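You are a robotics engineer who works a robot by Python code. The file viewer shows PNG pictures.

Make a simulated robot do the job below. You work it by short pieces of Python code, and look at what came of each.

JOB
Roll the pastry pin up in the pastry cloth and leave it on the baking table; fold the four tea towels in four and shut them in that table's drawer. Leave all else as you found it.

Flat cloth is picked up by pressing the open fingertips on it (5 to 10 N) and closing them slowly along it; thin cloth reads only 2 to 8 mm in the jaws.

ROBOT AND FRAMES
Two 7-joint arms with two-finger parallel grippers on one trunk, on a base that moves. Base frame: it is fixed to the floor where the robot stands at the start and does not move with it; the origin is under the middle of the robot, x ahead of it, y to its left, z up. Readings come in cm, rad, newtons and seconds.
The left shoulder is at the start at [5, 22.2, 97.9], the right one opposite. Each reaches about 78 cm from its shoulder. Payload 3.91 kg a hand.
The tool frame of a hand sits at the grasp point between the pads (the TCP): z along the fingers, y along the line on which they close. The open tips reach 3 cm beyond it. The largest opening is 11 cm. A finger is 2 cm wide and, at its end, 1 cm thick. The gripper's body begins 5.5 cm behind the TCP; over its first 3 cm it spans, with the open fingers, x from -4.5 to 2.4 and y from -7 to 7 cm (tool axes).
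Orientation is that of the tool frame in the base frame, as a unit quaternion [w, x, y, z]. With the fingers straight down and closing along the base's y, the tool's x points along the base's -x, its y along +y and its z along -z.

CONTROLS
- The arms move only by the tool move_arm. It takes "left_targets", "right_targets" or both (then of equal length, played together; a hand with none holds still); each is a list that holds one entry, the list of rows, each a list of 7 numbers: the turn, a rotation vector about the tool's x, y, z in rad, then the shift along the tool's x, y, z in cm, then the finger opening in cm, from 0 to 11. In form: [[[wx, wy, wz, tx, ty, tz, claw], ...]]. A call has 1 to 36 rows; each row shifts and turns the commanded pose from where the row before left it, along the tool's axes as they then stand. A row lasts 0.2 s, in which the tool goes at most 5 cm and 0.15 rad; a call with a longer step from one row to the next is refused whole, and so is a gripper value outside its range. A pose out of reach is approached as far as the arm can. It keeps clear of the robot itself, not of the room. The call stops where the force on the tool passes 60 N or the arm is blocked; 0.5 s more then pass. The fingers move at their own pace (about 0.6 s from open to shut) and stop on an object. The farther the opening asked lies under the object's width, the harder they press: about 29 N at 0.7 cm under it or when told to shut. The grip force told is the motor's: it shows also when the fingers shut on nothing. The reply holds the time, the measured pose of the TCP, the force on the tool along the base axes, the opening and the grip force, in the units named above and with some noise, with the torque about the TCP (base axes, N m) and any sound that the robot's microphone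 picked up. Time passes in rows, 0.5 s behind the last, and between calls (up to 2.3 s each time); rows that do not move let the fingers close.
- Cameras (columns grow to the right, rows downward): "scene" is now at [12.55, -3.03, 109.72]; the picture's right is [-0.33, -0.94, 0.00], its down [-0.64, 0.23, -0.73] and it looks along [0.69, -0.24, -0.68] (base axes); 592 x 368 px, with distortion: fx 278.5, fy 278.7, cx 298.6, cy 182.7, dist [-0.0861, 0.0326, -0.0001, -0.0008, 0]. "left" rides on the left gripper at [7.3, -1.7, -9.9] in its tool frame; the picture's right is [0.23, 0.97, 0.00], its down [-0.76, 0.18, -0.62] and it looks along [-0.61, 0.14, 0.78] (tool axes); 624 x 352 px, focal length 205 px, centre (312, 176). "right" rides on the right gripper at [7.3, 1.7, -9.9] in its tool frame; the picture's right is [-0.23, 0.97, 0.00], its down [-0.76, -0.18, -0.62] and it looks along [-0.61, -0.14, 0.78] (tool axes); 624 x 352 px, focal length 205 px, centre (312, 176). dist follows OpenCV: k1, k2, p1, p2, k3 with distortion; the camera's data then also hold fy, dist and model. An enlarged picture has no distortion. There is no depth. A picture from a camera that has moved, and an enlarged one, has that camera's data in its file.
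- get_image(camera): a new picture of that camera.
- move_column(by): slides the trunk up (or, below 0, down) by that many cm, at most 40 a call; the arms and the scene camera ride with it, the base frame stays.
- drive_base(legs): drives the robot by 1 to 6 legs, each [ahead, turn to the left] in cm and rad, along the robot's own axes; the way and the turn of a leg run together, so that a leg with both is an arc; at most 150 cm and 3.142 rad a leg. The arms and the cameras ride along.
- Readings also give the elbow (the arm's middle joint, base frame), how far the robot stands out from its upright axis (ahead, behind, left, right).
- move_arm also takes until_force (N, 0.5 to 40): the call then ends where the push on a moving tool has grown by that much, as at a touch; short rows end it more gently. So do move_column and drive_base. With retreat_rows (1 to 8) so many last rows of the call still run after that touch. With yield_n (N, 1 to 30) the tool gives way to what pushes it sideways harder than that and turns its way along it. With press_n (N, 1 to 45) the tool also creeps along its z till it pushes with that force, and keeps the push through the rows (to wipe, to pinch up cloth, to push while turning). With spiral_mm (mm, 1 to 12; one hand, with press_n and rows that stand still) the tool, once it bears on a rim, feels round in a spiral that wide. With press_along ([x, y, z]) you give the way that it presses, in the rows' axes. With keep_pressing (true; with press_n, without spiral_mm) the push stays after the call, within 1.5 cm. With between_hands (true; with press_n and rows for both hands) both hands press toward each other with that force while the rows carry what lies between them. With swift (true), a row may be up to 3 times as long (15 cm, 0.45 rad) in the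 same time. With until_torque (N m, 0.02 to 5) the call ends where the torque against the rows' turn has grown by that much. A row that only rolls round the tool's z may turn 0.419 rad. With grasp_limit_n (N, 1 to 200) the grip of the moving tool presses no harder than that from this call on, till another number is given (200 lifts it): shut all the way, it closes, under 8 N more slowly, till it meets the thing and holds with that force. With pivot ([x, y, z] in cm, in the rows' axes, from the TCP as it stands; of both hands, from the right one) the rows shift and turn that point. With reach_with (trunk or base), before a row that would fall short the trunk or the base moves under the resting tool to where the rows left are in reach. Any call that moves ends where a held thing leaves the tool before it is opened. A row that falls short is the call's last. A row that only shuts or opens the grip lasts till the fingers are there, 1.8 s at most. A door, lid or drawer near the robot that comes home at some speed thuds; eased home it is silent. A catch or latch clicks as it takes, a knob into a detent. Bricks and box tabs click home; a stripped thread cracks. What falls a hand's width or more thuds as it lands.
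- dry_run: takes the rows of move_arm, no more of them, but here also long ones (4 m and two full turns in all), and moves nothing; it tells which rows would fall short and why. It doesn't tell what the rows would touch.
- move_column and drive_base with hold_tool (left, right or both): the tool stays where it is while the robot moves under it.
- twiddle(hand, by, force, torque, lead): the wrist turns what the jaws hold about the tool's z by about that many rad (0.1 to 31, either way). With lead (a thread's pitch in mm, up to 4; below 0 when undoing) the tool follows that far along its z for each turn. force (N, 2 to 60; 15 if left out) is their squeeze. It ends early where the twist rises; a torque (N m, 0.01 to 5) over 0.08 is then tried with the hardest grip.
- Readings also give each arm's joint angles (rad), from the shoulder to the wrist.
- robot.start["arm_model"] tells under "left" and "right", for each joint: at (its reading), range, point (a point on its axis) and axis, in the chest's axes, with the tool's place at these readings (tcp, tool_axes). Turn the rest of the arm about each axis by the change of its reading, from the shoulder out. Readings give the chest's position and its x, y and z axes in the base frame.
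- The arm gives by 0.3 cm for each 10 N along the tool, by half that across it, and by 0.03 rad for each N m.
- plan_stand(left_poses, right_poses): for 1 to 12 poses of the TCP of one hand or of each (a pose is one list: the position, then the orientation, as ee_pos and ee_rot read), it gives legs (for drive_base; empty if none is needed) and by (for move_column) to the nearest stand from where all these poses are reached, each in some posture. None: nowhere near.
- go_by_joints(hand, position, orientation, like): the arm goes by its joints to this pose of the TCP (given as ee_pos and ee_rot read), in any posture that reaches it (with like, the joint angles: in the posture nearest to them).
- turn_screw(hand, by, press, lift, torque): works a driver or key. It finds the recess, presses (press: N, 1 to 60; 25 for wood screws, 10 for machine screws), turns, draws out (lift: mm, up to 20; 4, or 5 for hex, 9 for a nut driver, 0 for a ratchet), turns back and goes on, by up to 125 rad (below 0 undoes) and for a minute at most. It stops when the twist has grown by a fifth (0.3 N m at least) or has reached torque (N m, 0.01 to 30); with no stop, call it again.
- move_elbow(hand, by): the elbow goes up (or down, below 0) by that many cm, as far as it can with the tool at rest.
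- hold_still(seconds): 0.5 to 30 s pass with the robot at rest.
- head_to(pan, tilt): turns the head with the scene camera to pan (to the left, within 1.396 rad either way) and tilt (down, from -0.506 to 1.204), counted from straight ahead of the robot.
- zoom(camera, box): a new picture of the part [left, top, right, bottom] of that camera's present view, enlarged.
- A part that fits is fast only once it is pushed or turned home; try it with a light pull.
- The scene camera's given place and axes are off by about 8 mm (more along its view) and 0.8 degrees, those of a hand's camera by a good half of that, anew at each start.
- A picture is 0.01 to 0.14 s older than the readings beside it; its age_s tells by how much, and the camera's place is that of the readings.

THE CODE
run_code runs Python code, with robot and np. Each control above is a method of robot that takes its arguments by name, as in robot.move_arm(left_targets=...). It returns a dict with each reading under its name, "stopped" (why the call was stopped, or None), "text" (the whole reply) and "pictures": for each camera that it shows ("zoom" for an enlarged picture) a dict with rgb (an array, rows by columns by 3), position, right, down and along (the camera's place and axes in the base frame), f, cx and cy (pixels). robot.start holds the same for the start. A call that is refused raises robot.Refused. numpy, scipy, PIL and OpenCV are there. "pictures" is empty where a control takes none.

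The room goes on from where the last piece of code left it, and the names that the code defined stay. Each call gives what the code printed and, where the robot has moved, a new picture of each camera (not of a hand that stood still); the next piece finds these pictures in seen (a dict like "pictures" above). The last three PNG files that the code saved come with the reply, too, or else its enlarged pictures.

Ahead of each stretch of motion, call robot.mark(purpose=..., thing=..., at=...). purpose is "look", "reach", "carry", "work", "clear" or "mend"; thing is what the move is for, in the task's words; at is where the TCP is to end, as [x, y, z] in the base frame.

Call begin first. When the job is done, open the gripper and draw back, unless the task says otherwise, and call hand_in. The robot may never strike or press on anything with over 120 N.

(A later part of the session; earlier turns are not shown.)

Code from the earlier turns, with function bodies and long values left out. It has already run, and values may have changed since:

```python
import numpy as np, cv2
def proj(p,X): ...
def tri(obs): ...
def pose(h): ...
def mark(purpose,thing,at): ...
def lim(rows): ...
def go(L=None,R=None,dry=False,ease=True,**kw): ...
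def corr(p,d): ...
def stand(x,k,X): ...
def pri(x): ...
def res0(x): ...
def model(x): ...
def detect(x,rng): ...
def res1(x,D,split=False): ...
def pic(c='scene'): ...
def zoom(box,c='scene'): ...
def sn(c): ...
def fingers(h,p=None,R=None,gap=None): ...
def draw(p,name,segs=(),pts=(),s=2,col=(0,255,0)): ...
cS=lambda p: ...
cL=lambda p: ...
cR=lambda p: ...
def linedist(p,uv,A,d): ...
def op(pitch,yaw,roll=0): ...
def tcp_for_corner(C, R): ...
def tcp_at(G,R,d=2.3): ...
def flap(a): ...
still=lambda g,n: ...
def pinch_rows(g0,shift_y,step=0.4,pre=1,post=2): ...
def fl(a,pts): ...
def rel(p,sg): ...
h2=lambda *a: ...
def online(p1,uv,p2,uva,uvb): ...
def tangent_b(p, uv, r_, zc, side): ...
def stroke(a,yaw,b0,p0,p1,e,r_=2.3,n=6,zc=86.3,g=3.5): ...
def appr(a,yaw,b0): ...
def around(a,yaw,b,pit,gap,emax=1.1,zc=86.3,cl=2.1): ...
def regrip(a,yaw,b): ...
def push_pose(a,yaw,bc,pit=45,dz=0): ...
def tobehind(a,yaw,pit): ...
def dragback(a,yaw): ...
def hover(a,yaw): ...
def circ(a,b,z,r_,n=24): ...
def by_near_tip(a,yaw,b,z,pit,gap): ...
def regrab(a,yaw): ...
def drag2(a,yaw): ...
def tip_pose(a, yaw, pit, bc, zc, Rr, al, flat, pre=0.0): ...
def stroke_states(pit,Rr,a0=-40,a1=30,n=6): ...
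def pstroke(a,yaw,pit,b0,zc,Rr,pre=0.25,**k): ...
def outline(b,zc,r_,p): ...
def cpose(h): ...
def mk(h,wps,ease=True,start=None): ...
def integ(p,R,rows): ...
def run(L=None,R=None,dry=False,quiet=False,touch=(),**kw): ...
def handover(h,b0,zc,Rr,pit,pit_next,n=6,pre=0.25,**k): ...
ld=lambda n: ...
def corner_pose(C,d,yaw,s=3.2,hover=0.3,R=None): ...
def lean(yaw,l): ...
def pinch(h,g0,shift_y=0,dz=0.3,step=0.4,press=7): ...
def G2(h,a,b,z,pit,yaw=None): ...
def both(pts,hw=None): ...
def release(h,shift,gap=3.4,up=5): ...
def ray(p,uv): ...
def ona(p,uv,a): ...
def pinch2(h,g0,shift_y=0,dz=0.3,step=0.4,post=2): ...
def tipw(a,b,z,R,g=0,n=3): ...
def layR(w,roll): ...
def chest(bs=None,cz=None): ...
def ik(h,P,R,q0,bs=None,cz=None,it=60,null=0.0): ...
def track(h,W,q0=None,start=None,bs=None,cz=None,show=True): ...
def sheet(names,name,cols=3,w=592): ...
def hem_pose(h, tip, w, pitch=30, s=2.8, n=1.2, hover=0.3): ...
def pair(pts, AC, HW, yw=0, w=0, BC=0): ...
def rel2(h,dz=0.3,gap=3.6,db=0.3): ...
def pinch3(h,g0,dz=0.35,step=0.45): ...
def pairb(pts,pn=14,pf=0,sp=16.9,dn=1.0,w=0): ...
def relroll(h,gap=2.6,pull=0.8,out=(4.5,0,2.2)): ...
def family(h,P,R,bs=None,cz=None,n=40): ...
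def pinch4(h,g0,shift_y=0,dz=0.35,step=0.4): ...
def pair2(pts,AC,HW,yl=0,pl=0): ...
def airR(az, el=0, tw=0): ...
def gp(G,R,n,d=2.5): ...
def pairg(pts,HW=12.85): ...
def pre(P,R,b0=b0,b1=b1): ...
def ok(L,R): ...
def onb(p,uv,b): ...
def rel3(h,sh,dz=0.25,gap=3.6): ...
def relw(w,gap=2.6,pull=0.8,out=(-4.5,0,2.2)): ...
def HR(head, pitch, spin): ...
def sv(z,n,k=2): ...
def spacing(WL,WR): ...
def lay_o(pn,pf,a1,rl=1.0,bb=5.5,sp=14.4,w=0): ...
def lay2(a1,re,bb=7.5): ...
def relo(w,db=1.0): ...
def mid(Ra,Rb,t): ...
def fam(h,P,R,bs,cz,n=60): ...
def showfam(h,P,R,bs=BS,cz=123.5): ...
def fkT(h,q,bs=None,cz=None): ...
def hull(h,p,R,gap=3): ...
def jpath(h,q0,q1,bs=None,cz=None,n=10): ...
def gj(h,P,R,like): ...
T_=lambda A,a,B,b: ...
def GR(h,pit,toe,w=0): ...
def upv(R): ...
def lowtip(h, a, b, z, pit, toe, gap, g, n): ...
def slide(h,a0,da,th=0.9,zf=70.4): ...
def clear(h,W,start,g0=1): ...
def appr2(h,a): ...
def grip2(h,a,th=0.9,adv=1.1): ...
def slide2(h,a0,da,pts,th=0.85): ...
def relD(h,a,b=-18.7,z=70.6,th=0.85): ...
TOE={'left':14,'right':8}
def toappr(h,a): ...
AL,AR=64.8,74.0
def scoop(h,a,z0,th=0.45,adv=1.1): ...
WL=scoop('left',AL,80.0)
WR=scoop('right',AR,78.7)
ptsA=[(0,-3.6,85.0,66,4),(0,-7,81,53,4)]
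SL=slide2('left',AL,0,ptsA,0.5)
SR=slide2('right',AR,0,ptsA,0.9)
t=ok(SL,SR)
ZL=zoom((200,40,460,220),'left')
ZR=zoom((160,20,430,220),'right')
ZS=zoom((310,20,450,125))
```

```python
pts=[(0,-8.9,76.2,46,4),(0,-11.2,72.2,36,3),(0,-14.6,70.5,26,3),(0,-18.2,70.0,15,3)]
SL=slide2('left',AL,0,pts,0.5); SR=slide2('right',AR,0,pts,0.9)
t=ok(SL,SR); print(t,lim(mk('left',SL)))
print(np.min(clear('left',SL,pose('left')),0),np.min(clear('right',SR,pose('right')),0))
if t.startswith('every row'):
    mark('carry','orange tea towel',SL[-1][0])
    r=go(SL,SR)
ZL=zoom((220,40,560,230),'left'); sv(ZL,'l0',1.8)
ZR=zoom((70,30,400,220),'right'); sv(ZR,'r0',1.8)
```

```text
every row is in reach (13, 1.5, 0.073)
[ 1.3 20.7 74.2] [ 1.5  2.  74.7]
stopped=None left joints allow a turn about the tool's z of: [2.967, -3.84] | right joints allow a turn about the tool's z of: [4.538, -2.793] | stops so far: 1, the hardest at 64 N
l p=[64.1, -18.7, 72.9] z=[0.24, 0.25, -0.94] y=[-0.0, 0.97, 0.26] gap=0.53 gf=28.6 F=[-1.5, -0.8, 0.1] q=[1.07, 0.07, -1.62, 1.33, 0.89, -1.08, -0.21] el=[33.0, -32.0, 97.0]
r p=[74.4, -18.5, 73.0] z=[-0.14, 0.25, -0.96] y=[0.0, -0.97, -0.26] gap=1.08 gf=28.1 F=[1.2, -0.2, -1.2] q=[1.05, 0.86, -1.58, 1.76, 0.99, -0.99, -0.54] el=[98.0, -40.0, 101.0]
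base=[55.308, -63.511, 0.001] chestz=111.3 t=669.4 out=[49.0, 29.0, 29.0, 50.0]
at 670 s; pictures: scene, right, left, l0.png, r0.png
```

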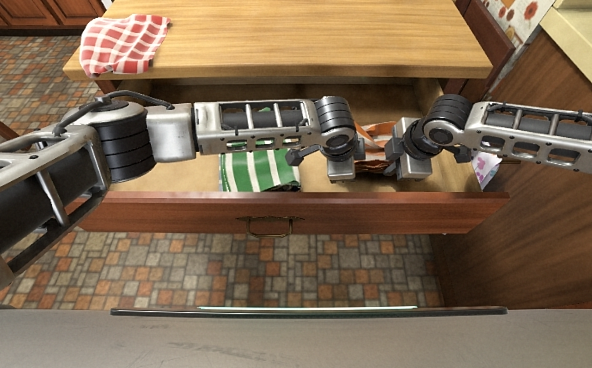

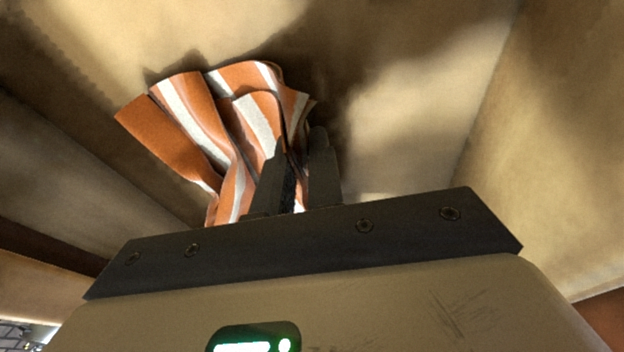

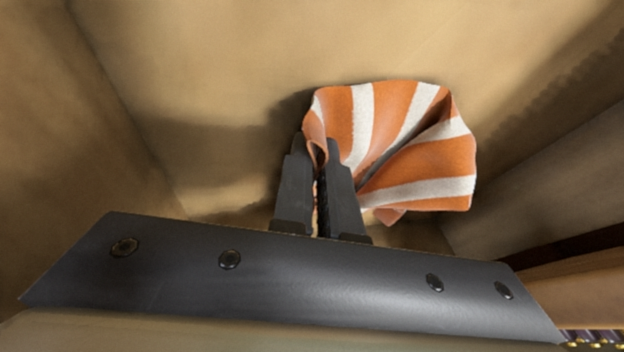

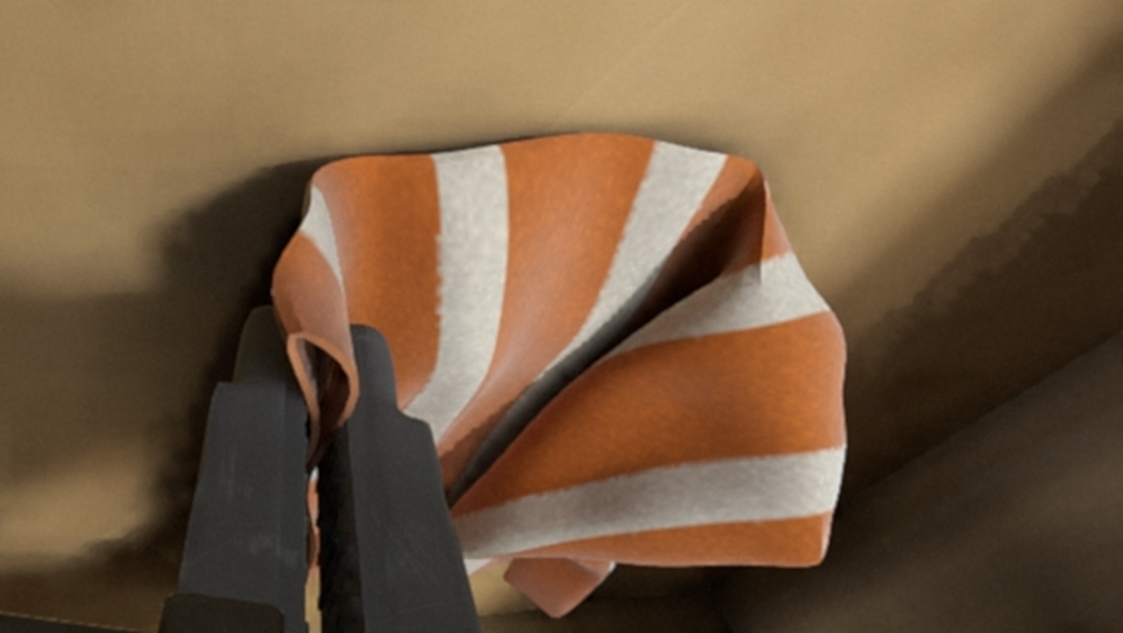

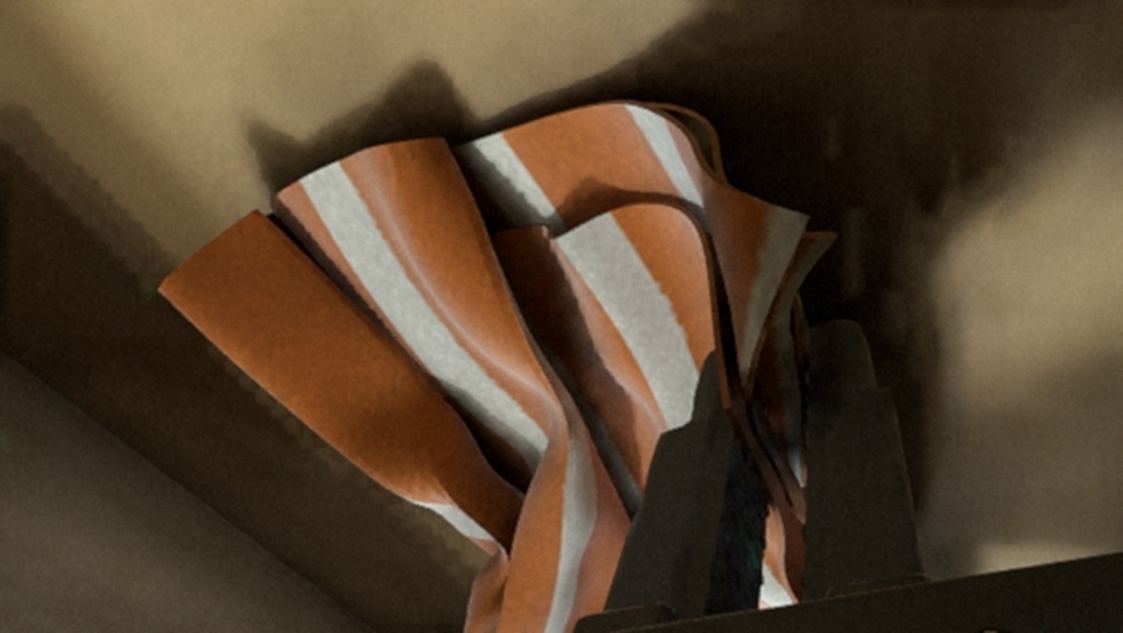

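```python
pts=[(0,-15,78,26,4),(0,-10.5,88,40,5),(0,-3.4,90,45,5)]
SL=slide2('left',AL,0,pts,0.5); SR=slide2('right',AR,0,pts,0.9)
t=ok(SL,SR); print(t,lim(mk('left',SL)))
print(np.min(clear('left',SL,pose('left')),0),np.min(clear('right',SR,pose('right')),0))
if t.startswith('every row'):
    mark('mend','orange tea towel',SL[-1][0])
    r=go(SL,SR)
ZL=zoom((150,0,450,220),'left'); sv(ZL,'l0',1.8)
ZR=zoom((170,0,470,220),'right'); sv(ZR,'r0',1.8)
ZS=zoom((300,20,450,160)); sv(ZS,'z0',1.8)
```

```text
every row is in reach (14, 2.46, 0.056)
[ 1.8 20.7 76.8] [ 2.1  3.6 77.3]
stopped=None left joints allow a turn about the tool's z of: [3.316, -3.665] | right joints allow a turn about the tool's z of: [4.887, -3.142] | stops so far: 1, the hardest at 64 N
l p=[64.2, -5.3, 92.2] z=[0.24, 0.68, -0.69] y=[0.0, 0.71, 0.7] gap=0.51 gf=29.1 F=[-2.5, -1.1, -0.1] q=[1.39, 0.06, -1.52, 1.32, 0.68, -1.1, -0.24] el=[33.0, -29.0, 106.0]
r p=[74.5, -5.2, 92.4] z=[-0.14, 0.7, -0.7] y=[-0.0, -0.71, -0.71] gap=1.10 gf=28.2 F=[2.0, -0.8, -0.4] q=[1.32, 0.86, -1.43, 1.77, 0.81, -0.98, -0.54] el=[98.0, -38.0, 106.0]
base=[55.311, -63.52, 0.001] chestz=111.4 t=672.8 out=[61.0, 29.0, 29.0, 50.0]
at 674 s; pictures: scene, right, left, l0.png, r0.png, z0.png
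```

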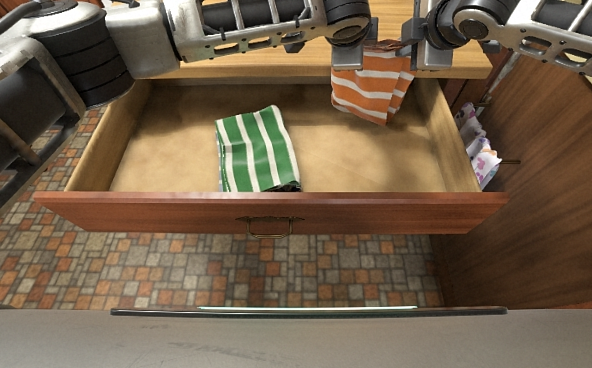

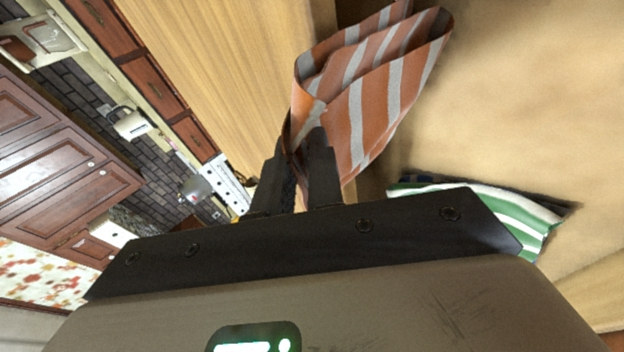

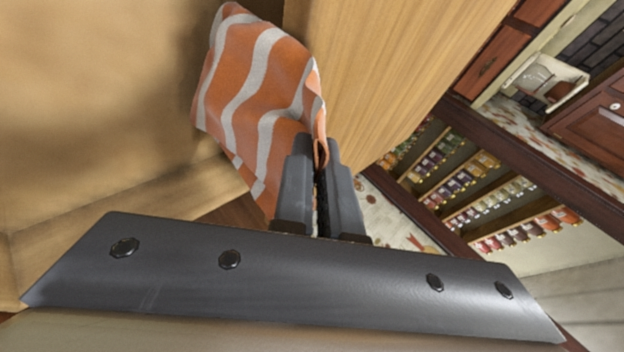

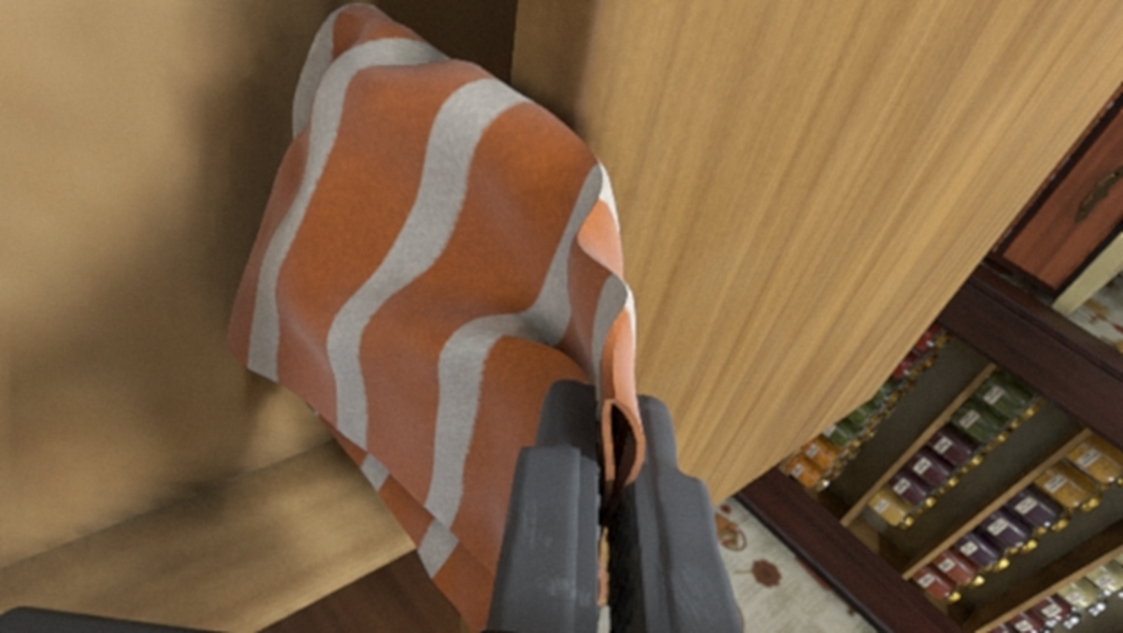

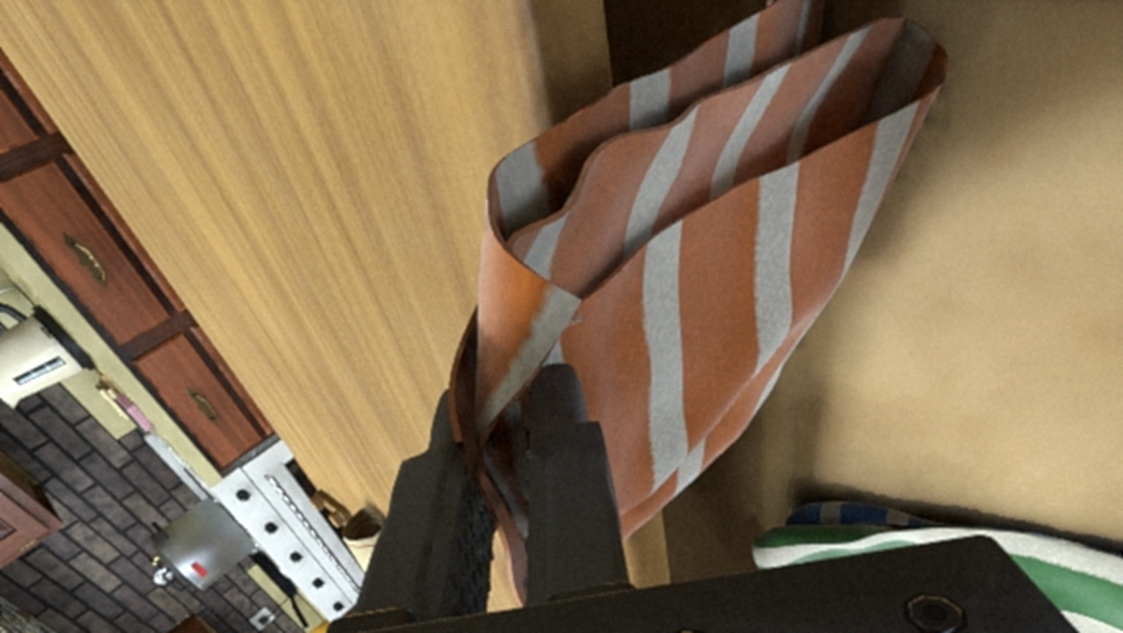

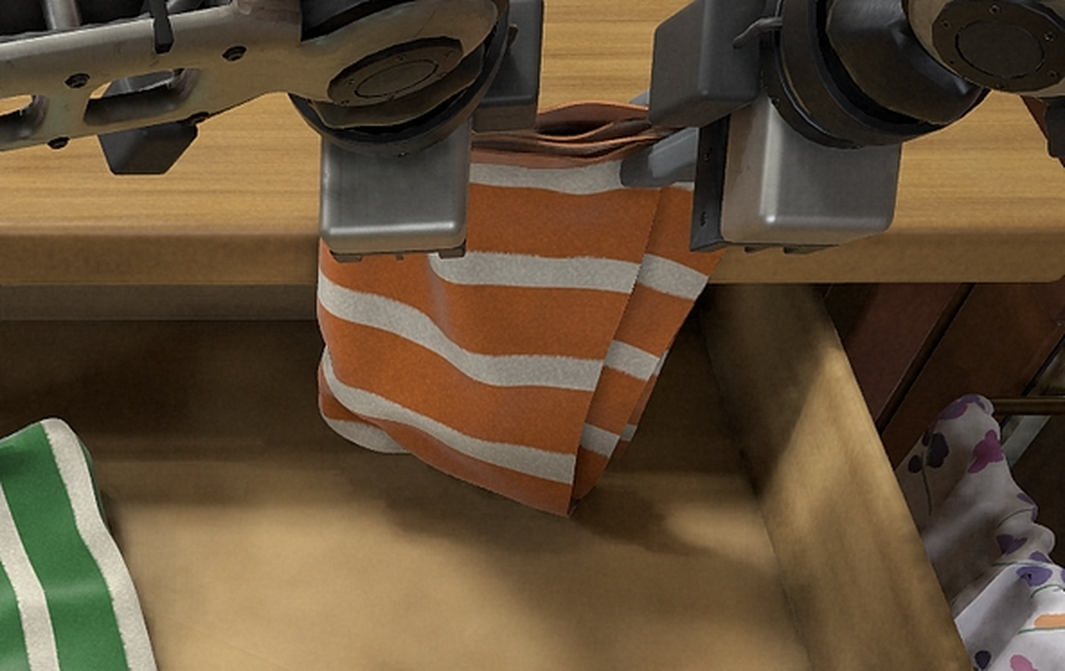

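```python
T8=lambda A,a,B,b:[np.round(x,2) for x in tri([(A,np.array(a)/1.8),(B,np.array(b)/1.8)])]
print('low R',T8(ZL,(230,345),ZS,(570,515)),T8(ZR,(945,70),ZS,(570,515)))
print('stripe R',T8(ZL,(248,368),ZS,(573,484)),T8(ZR,(918,103),ZS,(573,484)))
print('stripe2 R',T8(ZL,(340,430),ZS,(596,390)),T8(ZR,(797,162),ZS,(596,390)))
print('left',T8(ZL,(350,5),ZS,(320,395)))
print('left low',T8(ZL,(294,130),ZS,(400,452)))
ZR2_=zoom((330,0,470,60),'right'); sv(ZR2_,'r1',1.5)
```

```text
low R [array([75.36, -5.91, 71.3 ]), array([0.06, 0.06])] [array([75.45, -5.58, 71.12]), array([0.09, 0.09])]
stripe R [array([74.87, -6.  , 73.63]), array([0.1, 0.1])] [array([75.12, -5.55, 73.27]), array([0.01, 0.01])]
stripe2 R [array([75.02, -4.46, 78.47]), array([0.06, 0.06])] [array([75.21, -4.06, 78.18]), array([0.01, 0.01])]
left [array([62.04, -0.5 , 74.72]), array([0.14, 0.14])]
left low [array([66.66, -1.63, 71.72]), array([0.09, 0.09])]
at 674 s; pictures: r1.png
```

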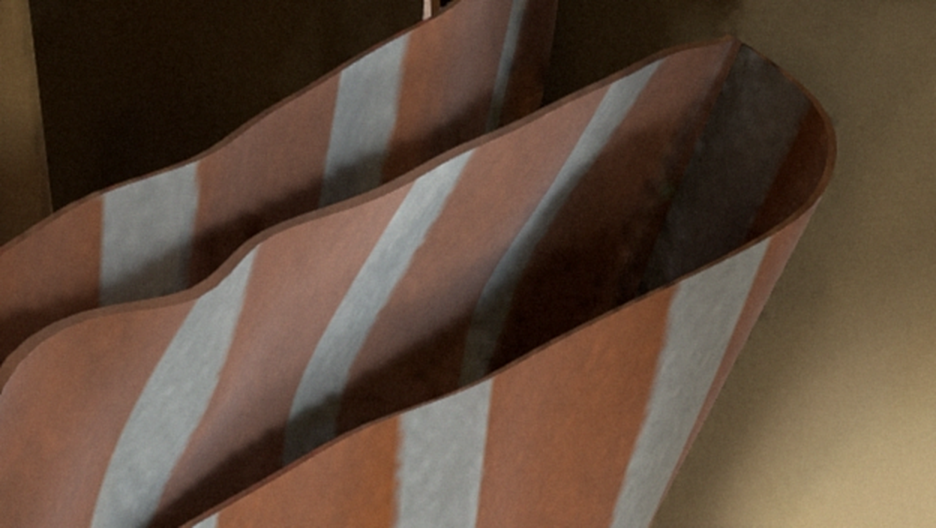

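```python
pts=[(0,-3.0,87.4,45,3),(0,-5.8,85.0,45,2),(0,-11.3,80.6,40,3),(0,-16,76.2,28,3),(0,-19.1,72.7,13,3),(0,-21.4,70.5,0,3),(0,-23.3,70.0,-12,3)]
SL=slide2('left',AL,0,pts,0.5); SR=slide2('right',AR,0,pts,0.9)
t=ok(SL,SR); print(t,lim(mk('left',SL)))
print(np.min(clear('left',SL,pose('left')),0),np.min(clear('right',SR,pose('right')),0))
if t.startswith('every row'):
    mark('mend','orange tea towel',SL[-1][0])
    r=go(SL,SR)
ZL=zoom((220,40,600,250),'left'); sv(ZL,'l0',1.8)
ZR=zoom((20,30,400,250),'right'); sv(ZR,'r0',1.8)
```

```text
every row is in reach (20, 2.36, 0.091)
[ 1.1 20.7 76. ] [ 1.4  2.7 76.4]
stopped=None left joints allow a turn about the tool's z of: [2.443, -3.84] | right joints allow a turn about the tool's z of: [3.84, -2.094] | stops so far: 1, the hardest at 64 N
l p=[64.1, -22.4, 72.8] z=[0.24, -0.2, -0.95] y=[0.0, 0.98, -0.21] gap=0.53 gf=29.0 F=[-2.3, -0.4, 1.7] q=[1.03, -0.01, -1.47, 1.09, 1.35, -1.29, -0.5] el=[35.0, -33.0, 96.0]
r p=[74.4, -22.3, 72.9] z=[-0.14, -0.21, -0.97] y=[-0.0, -0.98, 0.21] gap=1.06 gf=26.9 F=[0.5, -1.3, 0.2] q=[1.1, 0.76, -1.56, 1.55, 1.48, -1.3, -0.78] el=[96.0, -38.0, 101.0]
base=[55.308, -63.511, 0.001] chestz=111.3 t=678.2 out=[50.0, 29.0, 29.0, 48.0]
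at 678 s; pictures: scene, right, left, l0.png, r0.png
```

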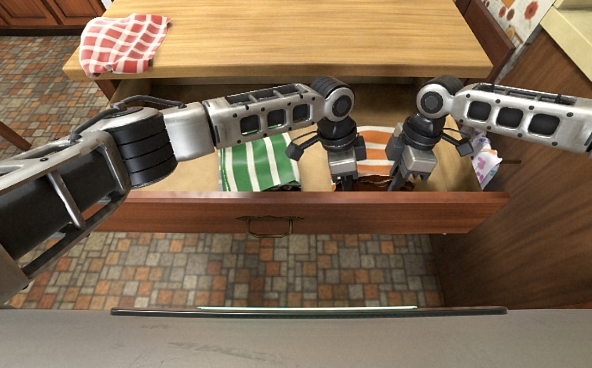

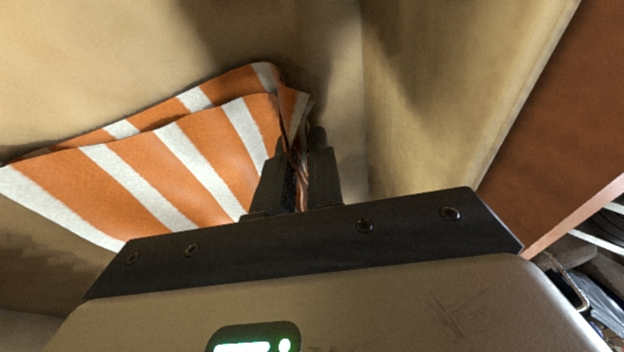

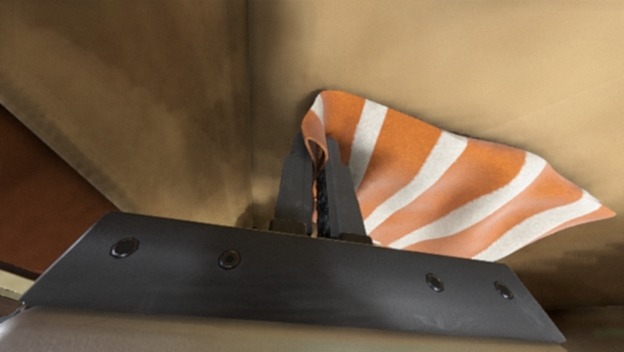

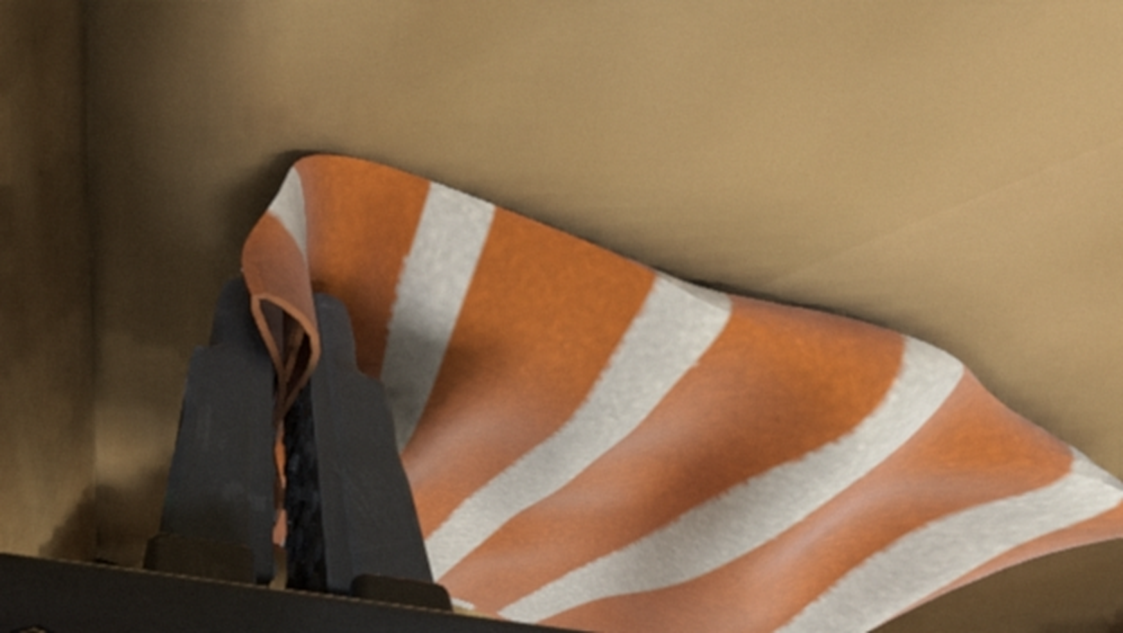

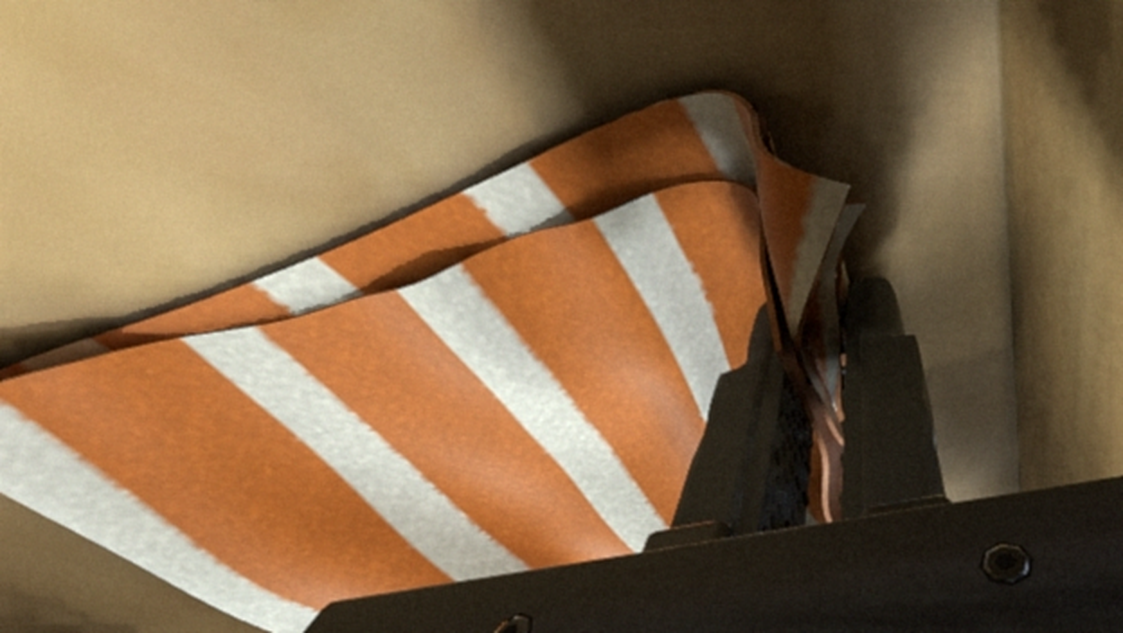

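```python
def relE(h,a):
    t=TOE[h]
    return [lowtip(h,a,-26.1,70.6,-18,t,3.6,3.6,3),lowtip(h,a,-26.4,75,-14,t,3.6,3.6,2),lowtip(h,a,-25.5,82,3,t,5,5,3)]
SL=relE('left',AL); SR=relE('right',AR)
t=ok(SL,SR); print(t,lim(mk('left',SL)))
print(np.min(clear('left',SL,pose('left')),0),np.min(clear('right',SR,pose('right')),0))
if t.startswith('every row'):
    mark('clear','orange tea towel',SL[-1][0])
    r=go(SL,SR)
Lp=pic('left'); sv(Lp,'l0',1.8); Rp=pic('right'); sv(Rp,'r0',1.8)
```

```text
every row is in reach (8, 2.94, 0.123)
[ 0.4 20.7 75.2] [ 0.8  2.3 75.6]
stopped=None left joints allow a turn about the tool's z of: [2.793, -3.84] | right joints allow a turn about the tool's z of: [3.491, -2.443] | stops so far: 1, the hardest at 64 N
l p=[64.0, -23.1, 85.0] z=[0.24, 0.05, -0.97] y=[-0.01, 1.0, 0.05] gap=5.02 gf=0.0 F=[-1.2, -1.1, 0.4] q=[1.24, 0.12, -1.45, 1.58, 1.22, -1.4, -0.14] el=[31.0, -30.0, 102.0]
r p=[74.4, -23.1, 85.1] z=[-0.14, 0.05, -0.99] y=[0.01, -1.0, -0.06] gap=5.04 gf=0.1 F=[1.2, -2.6, -0.9] q=[1.29, 0.97, -1.49, 2.0, 1.39, -1.35, -0.55] el=[101.0, -40.0, 106.0]
base=[55.308, -63.511, 0.001] chestz=111.4 t=680.4 out=[46.0, 29.0, 29.0, 52.0]
at 680 s; pictures: scene, right, left, l0.png, r0.png
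```

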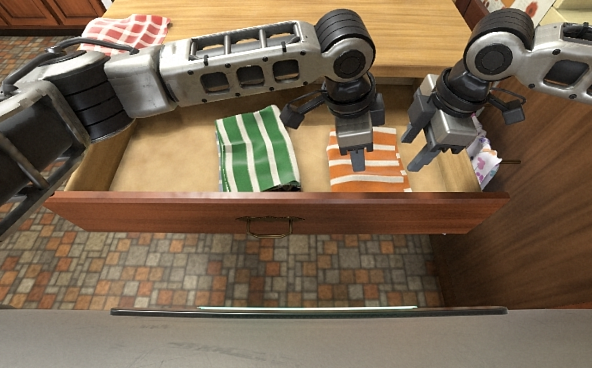

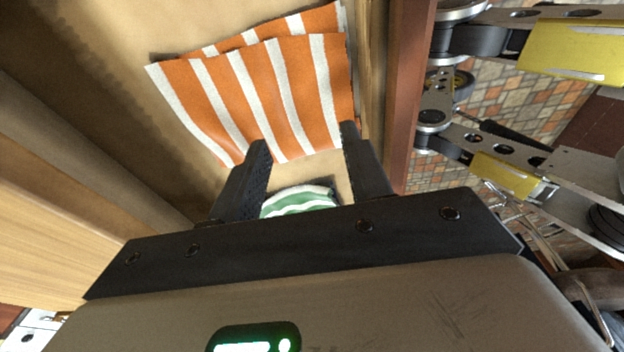

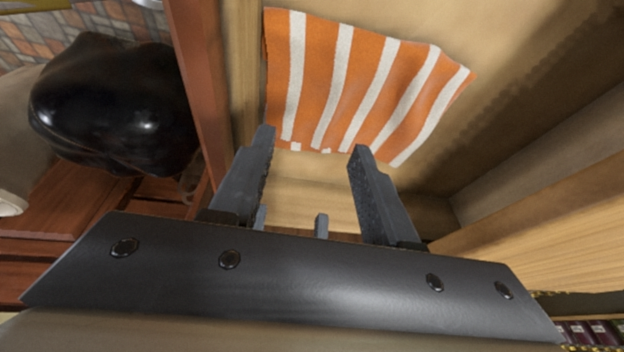

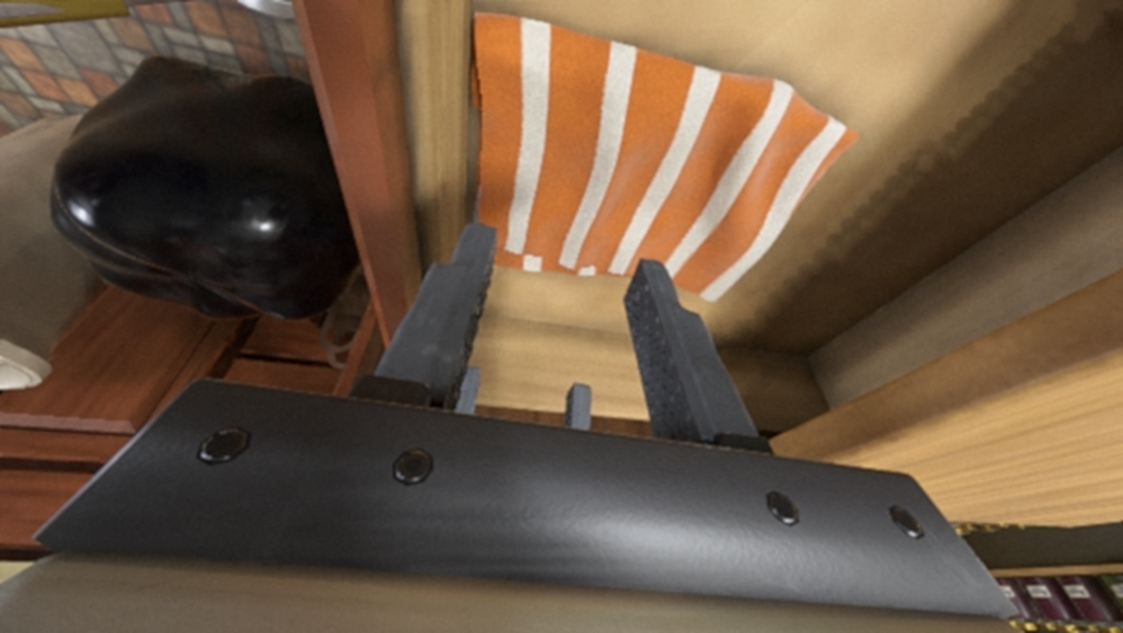

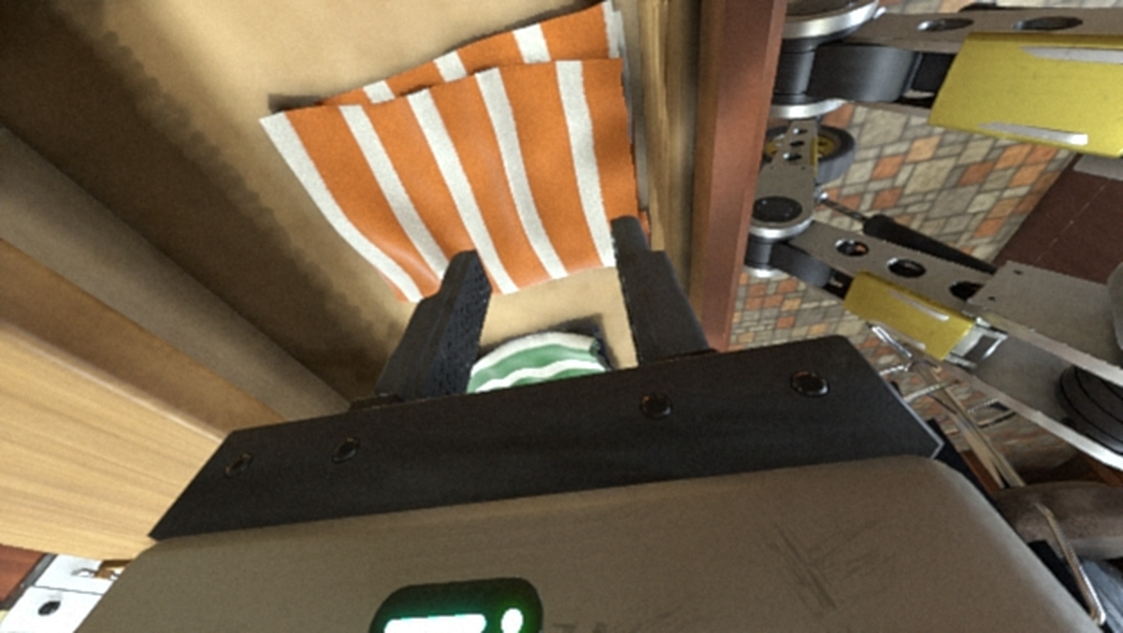

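```python
TOE={'left':0,'right':8}
WL=[lowtip('left',50,-21,85.5,22,11,6,6,5),lowtip('left',28,-14,85.5,55,5,8.5,8.5,7),lowtip('left',12.5,-7.5,81.3,76,0,10,10,7)]
RP=GR('right',25,62)
WR=[(np.array([73,-20,91.]),GR('right',10,24),5,5),(np.array([70,-15,96.]),GR('right',19,47),5,7),(np.array([68,-12,97.]),RP,5,7)]
t=ok(WL,WR); print(t,lim(mk('left',WL)),lim(mk('right',WR)))
print(np.min(clear('left',WL,pose('left')),0),np.min(clear('right',WR,pose('right')),0))
track('left',WL); track('right',WR)
```

```text
every row is in reach (19, 3.63, 0.09) (19, 1.57, 0.07)
[ 6.   4.1 81.4] [ 9.7 15.2 90.4]
5 [ 1.32  0.6  -1.45  2.01  1.03 -1.37 -0.2 ] 0.0 0.0 [ 18. -33. 105.]
12 [ 1.16  1.27 -1.48  2.16  0.39 -0.83 -0.27] 0.0 0.0 [  5. -49. 107.]
19 [ 0.77  1.33 -1.3   1.68 -0.76 -0.44  0.64] 0.0 0.0 [  5. -52. 105.]
5 [ 1.3   1.05 -1.35  1.98  1.57 -1.17 -0.72] 0.0 0.0 [102. -42. 107.]
12 [ 1.2   1.01 -1.19  1.79  1.9  -0.94 -1.12] 0.0 0.0 [102. -42. 106.]
19 [ 1.07  0.9  -1.06  1.61  2.16 -0.9  -1.51] 0.0 0.0 [100. -40. 103.]
at 680 s; pictures: scene
```

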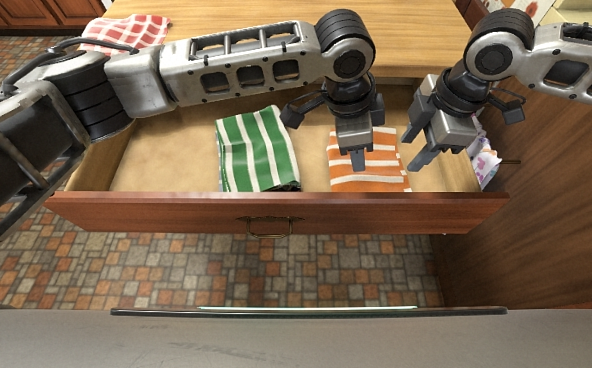

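```python
mark('reach','red tea towel',WL[-1][0])
r=go(WL,WR)
ZL=zoom((210,0,450,220),'left'); sv(ZL,'l0',2)
Rp=pic('right'); print(np.round(proj(Rp,np.array([[19,-2,85],[20,19,85],[11,-2,85.]]))))
uv=proj(Rp,np.array([15,7,85.])); ZR=zoom((uv[0]-60,uv[1]-34,uv[0]+60,uv[1]+34),'right'); sv(ZR,'r0',2)
ZS=zoom((65,5,185,100)); sv(ZS,'z0',2)
```

```text
stopped=None left joints allow a turn about the tool's z of: [3.84, -6.283] | right joints allow a turn about the tool's z of: [4.887, -1.571] | stops so far: 1, the hardest at 64 N
l p=[12.6, -9.0, 86.9] z=[0.01, 0.97, -0.24] y=[0.0, 0.24, 0.97] gap=10.12 gf=0.1 F=[-0.3, 0.4, 1.7] q=[0.77, 1.32, -1.29, 1.69, -0.74, -0.43, 0.62] el=[4.0, -52.0, 105.0]
r p=[68.0, -12.0, 96.9] z=[-0.88, 0.2, -0.43] y=[0.0, -0.91, -0.42] gap=5.04 gf=0.0 F=[-0.7, -2.2, -1.4] q=[1.06, 0.9, -1.04, 1.6, 2.15, -0.92, -1.5] el=[99.0, -40.0, 102.0]
base=[55.308, -63.511, 0.001] chestz=111.3 t=684.7 out=[59.0, 29.0, 56.0, 52.0]
[[303.  94.]
 [231.  78.]
 [307.  99.]]
at 685 s; pictures: scene, right, left, l0.png, r0.png, z0.png
```

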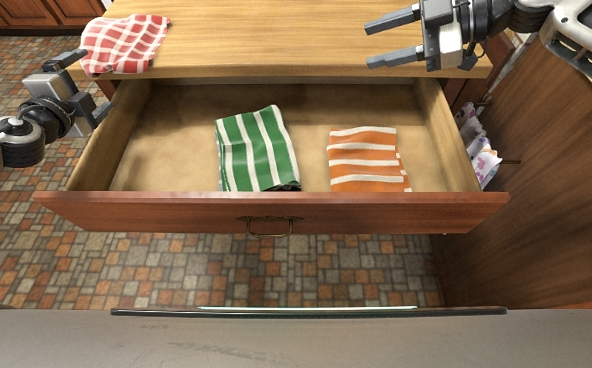

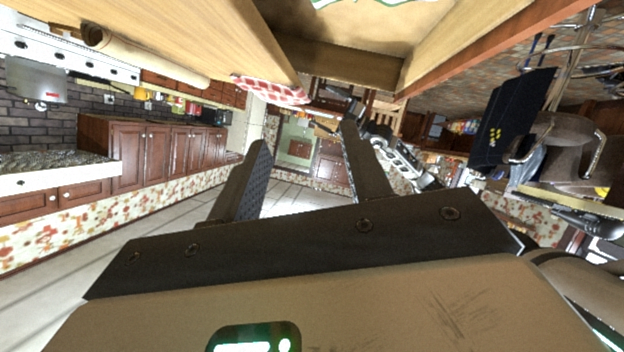

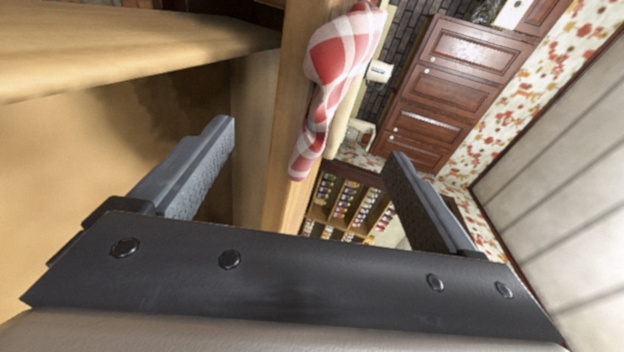

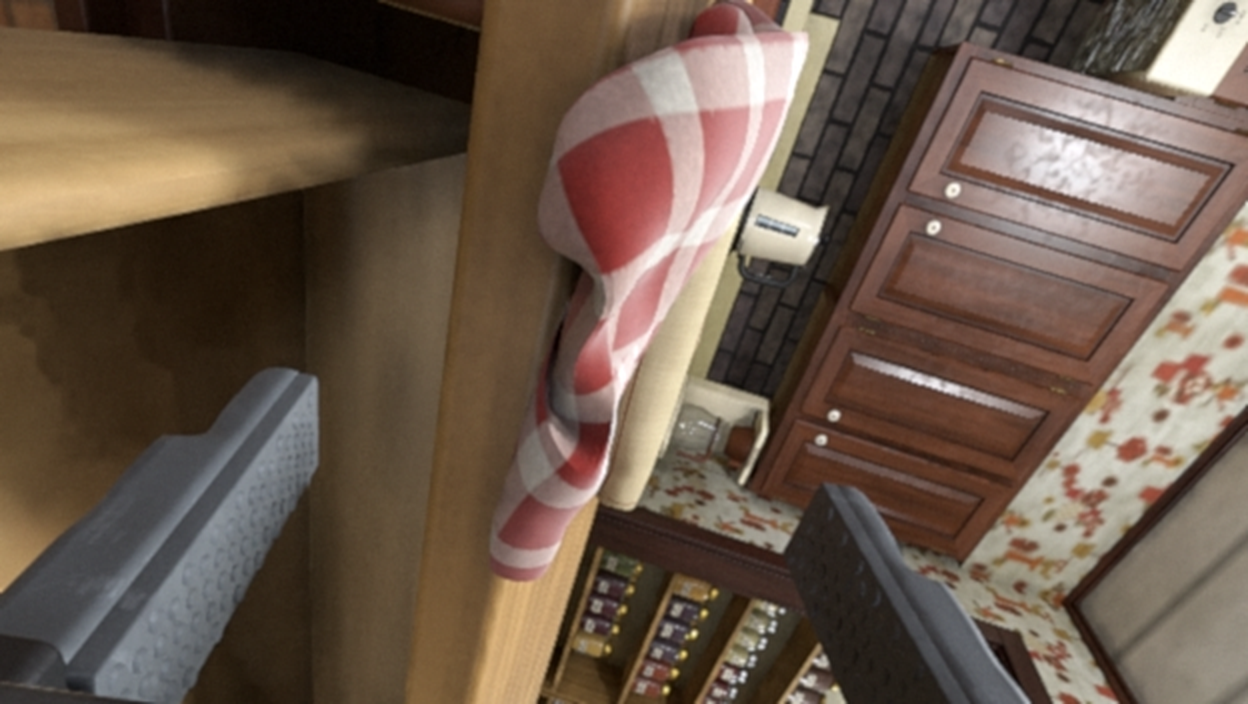

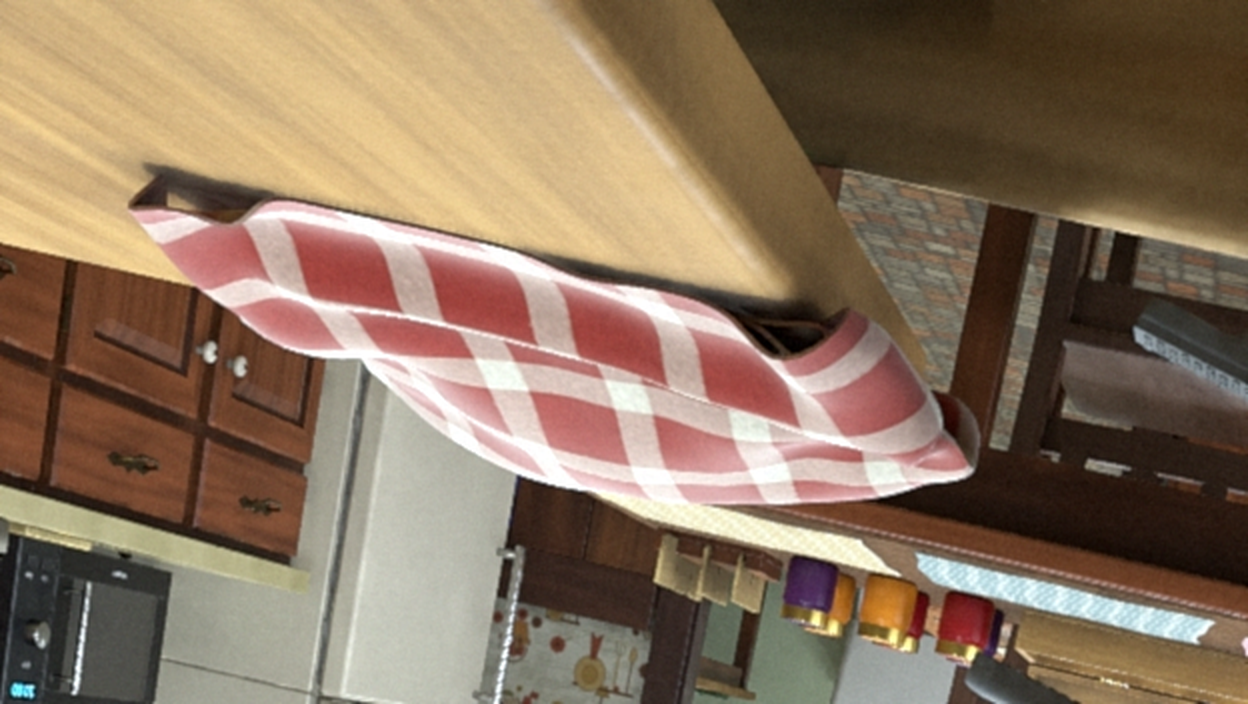

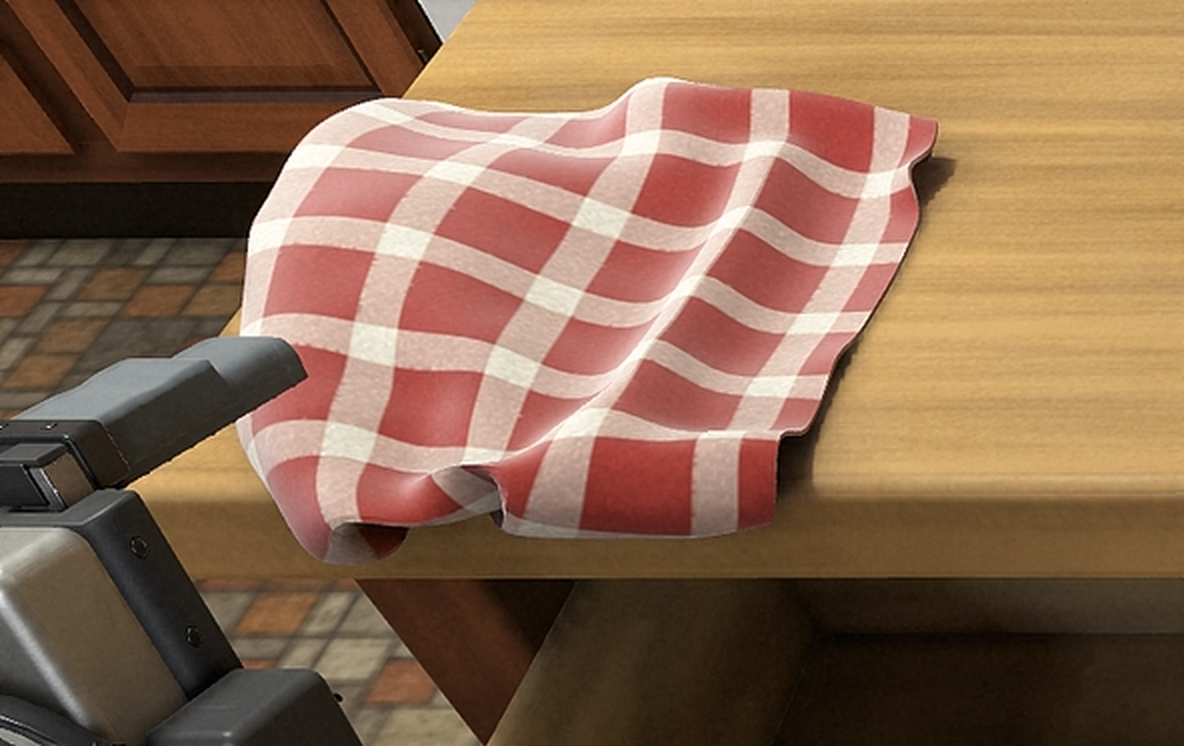

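```python
print('bulge',T_(ZL,(558,160),ZS,(318,555)),T_(ZL,(603,275),ZS,(345,522)))
print('dimple top',T_(ZL,(612,385),ZS,(435,470)))
print('stripe low L',T_(ZL,(518,460),ZS,(527,515)),T_(ZL,(527,493),ZS,(580,528)))
print('stripe2',T_(ZL,(495,540),ZS,(693,534)),T_(ZL,(492,560),ZS,(738,530)))
print('right end',T_(ZR,(850,310),ZS,(773,523)),T_(ZR,(783,360),ZS,(781,435)))
print('tail R',T_(ZR,(131,208),ZS,(936,121)))
print('ridge',T_(ZR,(815,445),ZS,(590,420)))
Z1_=zoom((275,60,325,185),'left'); sv(Z1_,'l1',2)
uv=proj(Rp,np.array([18,0.5,85.])); Z2_=zoom((uv[0]-26,uv[1]-15,uv[0]+26,uv[1]+15),'right'); sv(Z2_,'r1',2)
```

```text
bulge [array([ 7.64, -2.18, 83.86]), array([0.05, 0.05])] [array([ 9.48, -2.55, 85.32]), array([0.05, 0.05])]
dimple top [array([12.24, -1.45, 86.15]), array([0.01, 0.01])]
stripe low L [array([14.59, -2.17, 84.69]), array([0.44, 0.44])] [array([15.81, -2.09, 84.7 ]), array([0.01, 0.01])]
stripe2 [array([18.44, -1.28, 83.89]), array([0., 0.])] [array([19.6 , -0.92, 83.81]), array([0.05, 0.05])]
right end [array([20.49, -0.58, 83.58]), array([0.13, 0.13])] [array([21.21,  0.83, 85.37]), array([0.25, 0.25])]
tail R [array([20.88, 19.29, 85.01]), array([0.2, 0.2])]
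ridge [array([16.17,  0.52, 86.42]), array([0.02, 0.02])]
at 685 s; pictures: l1.png, r1.png
```

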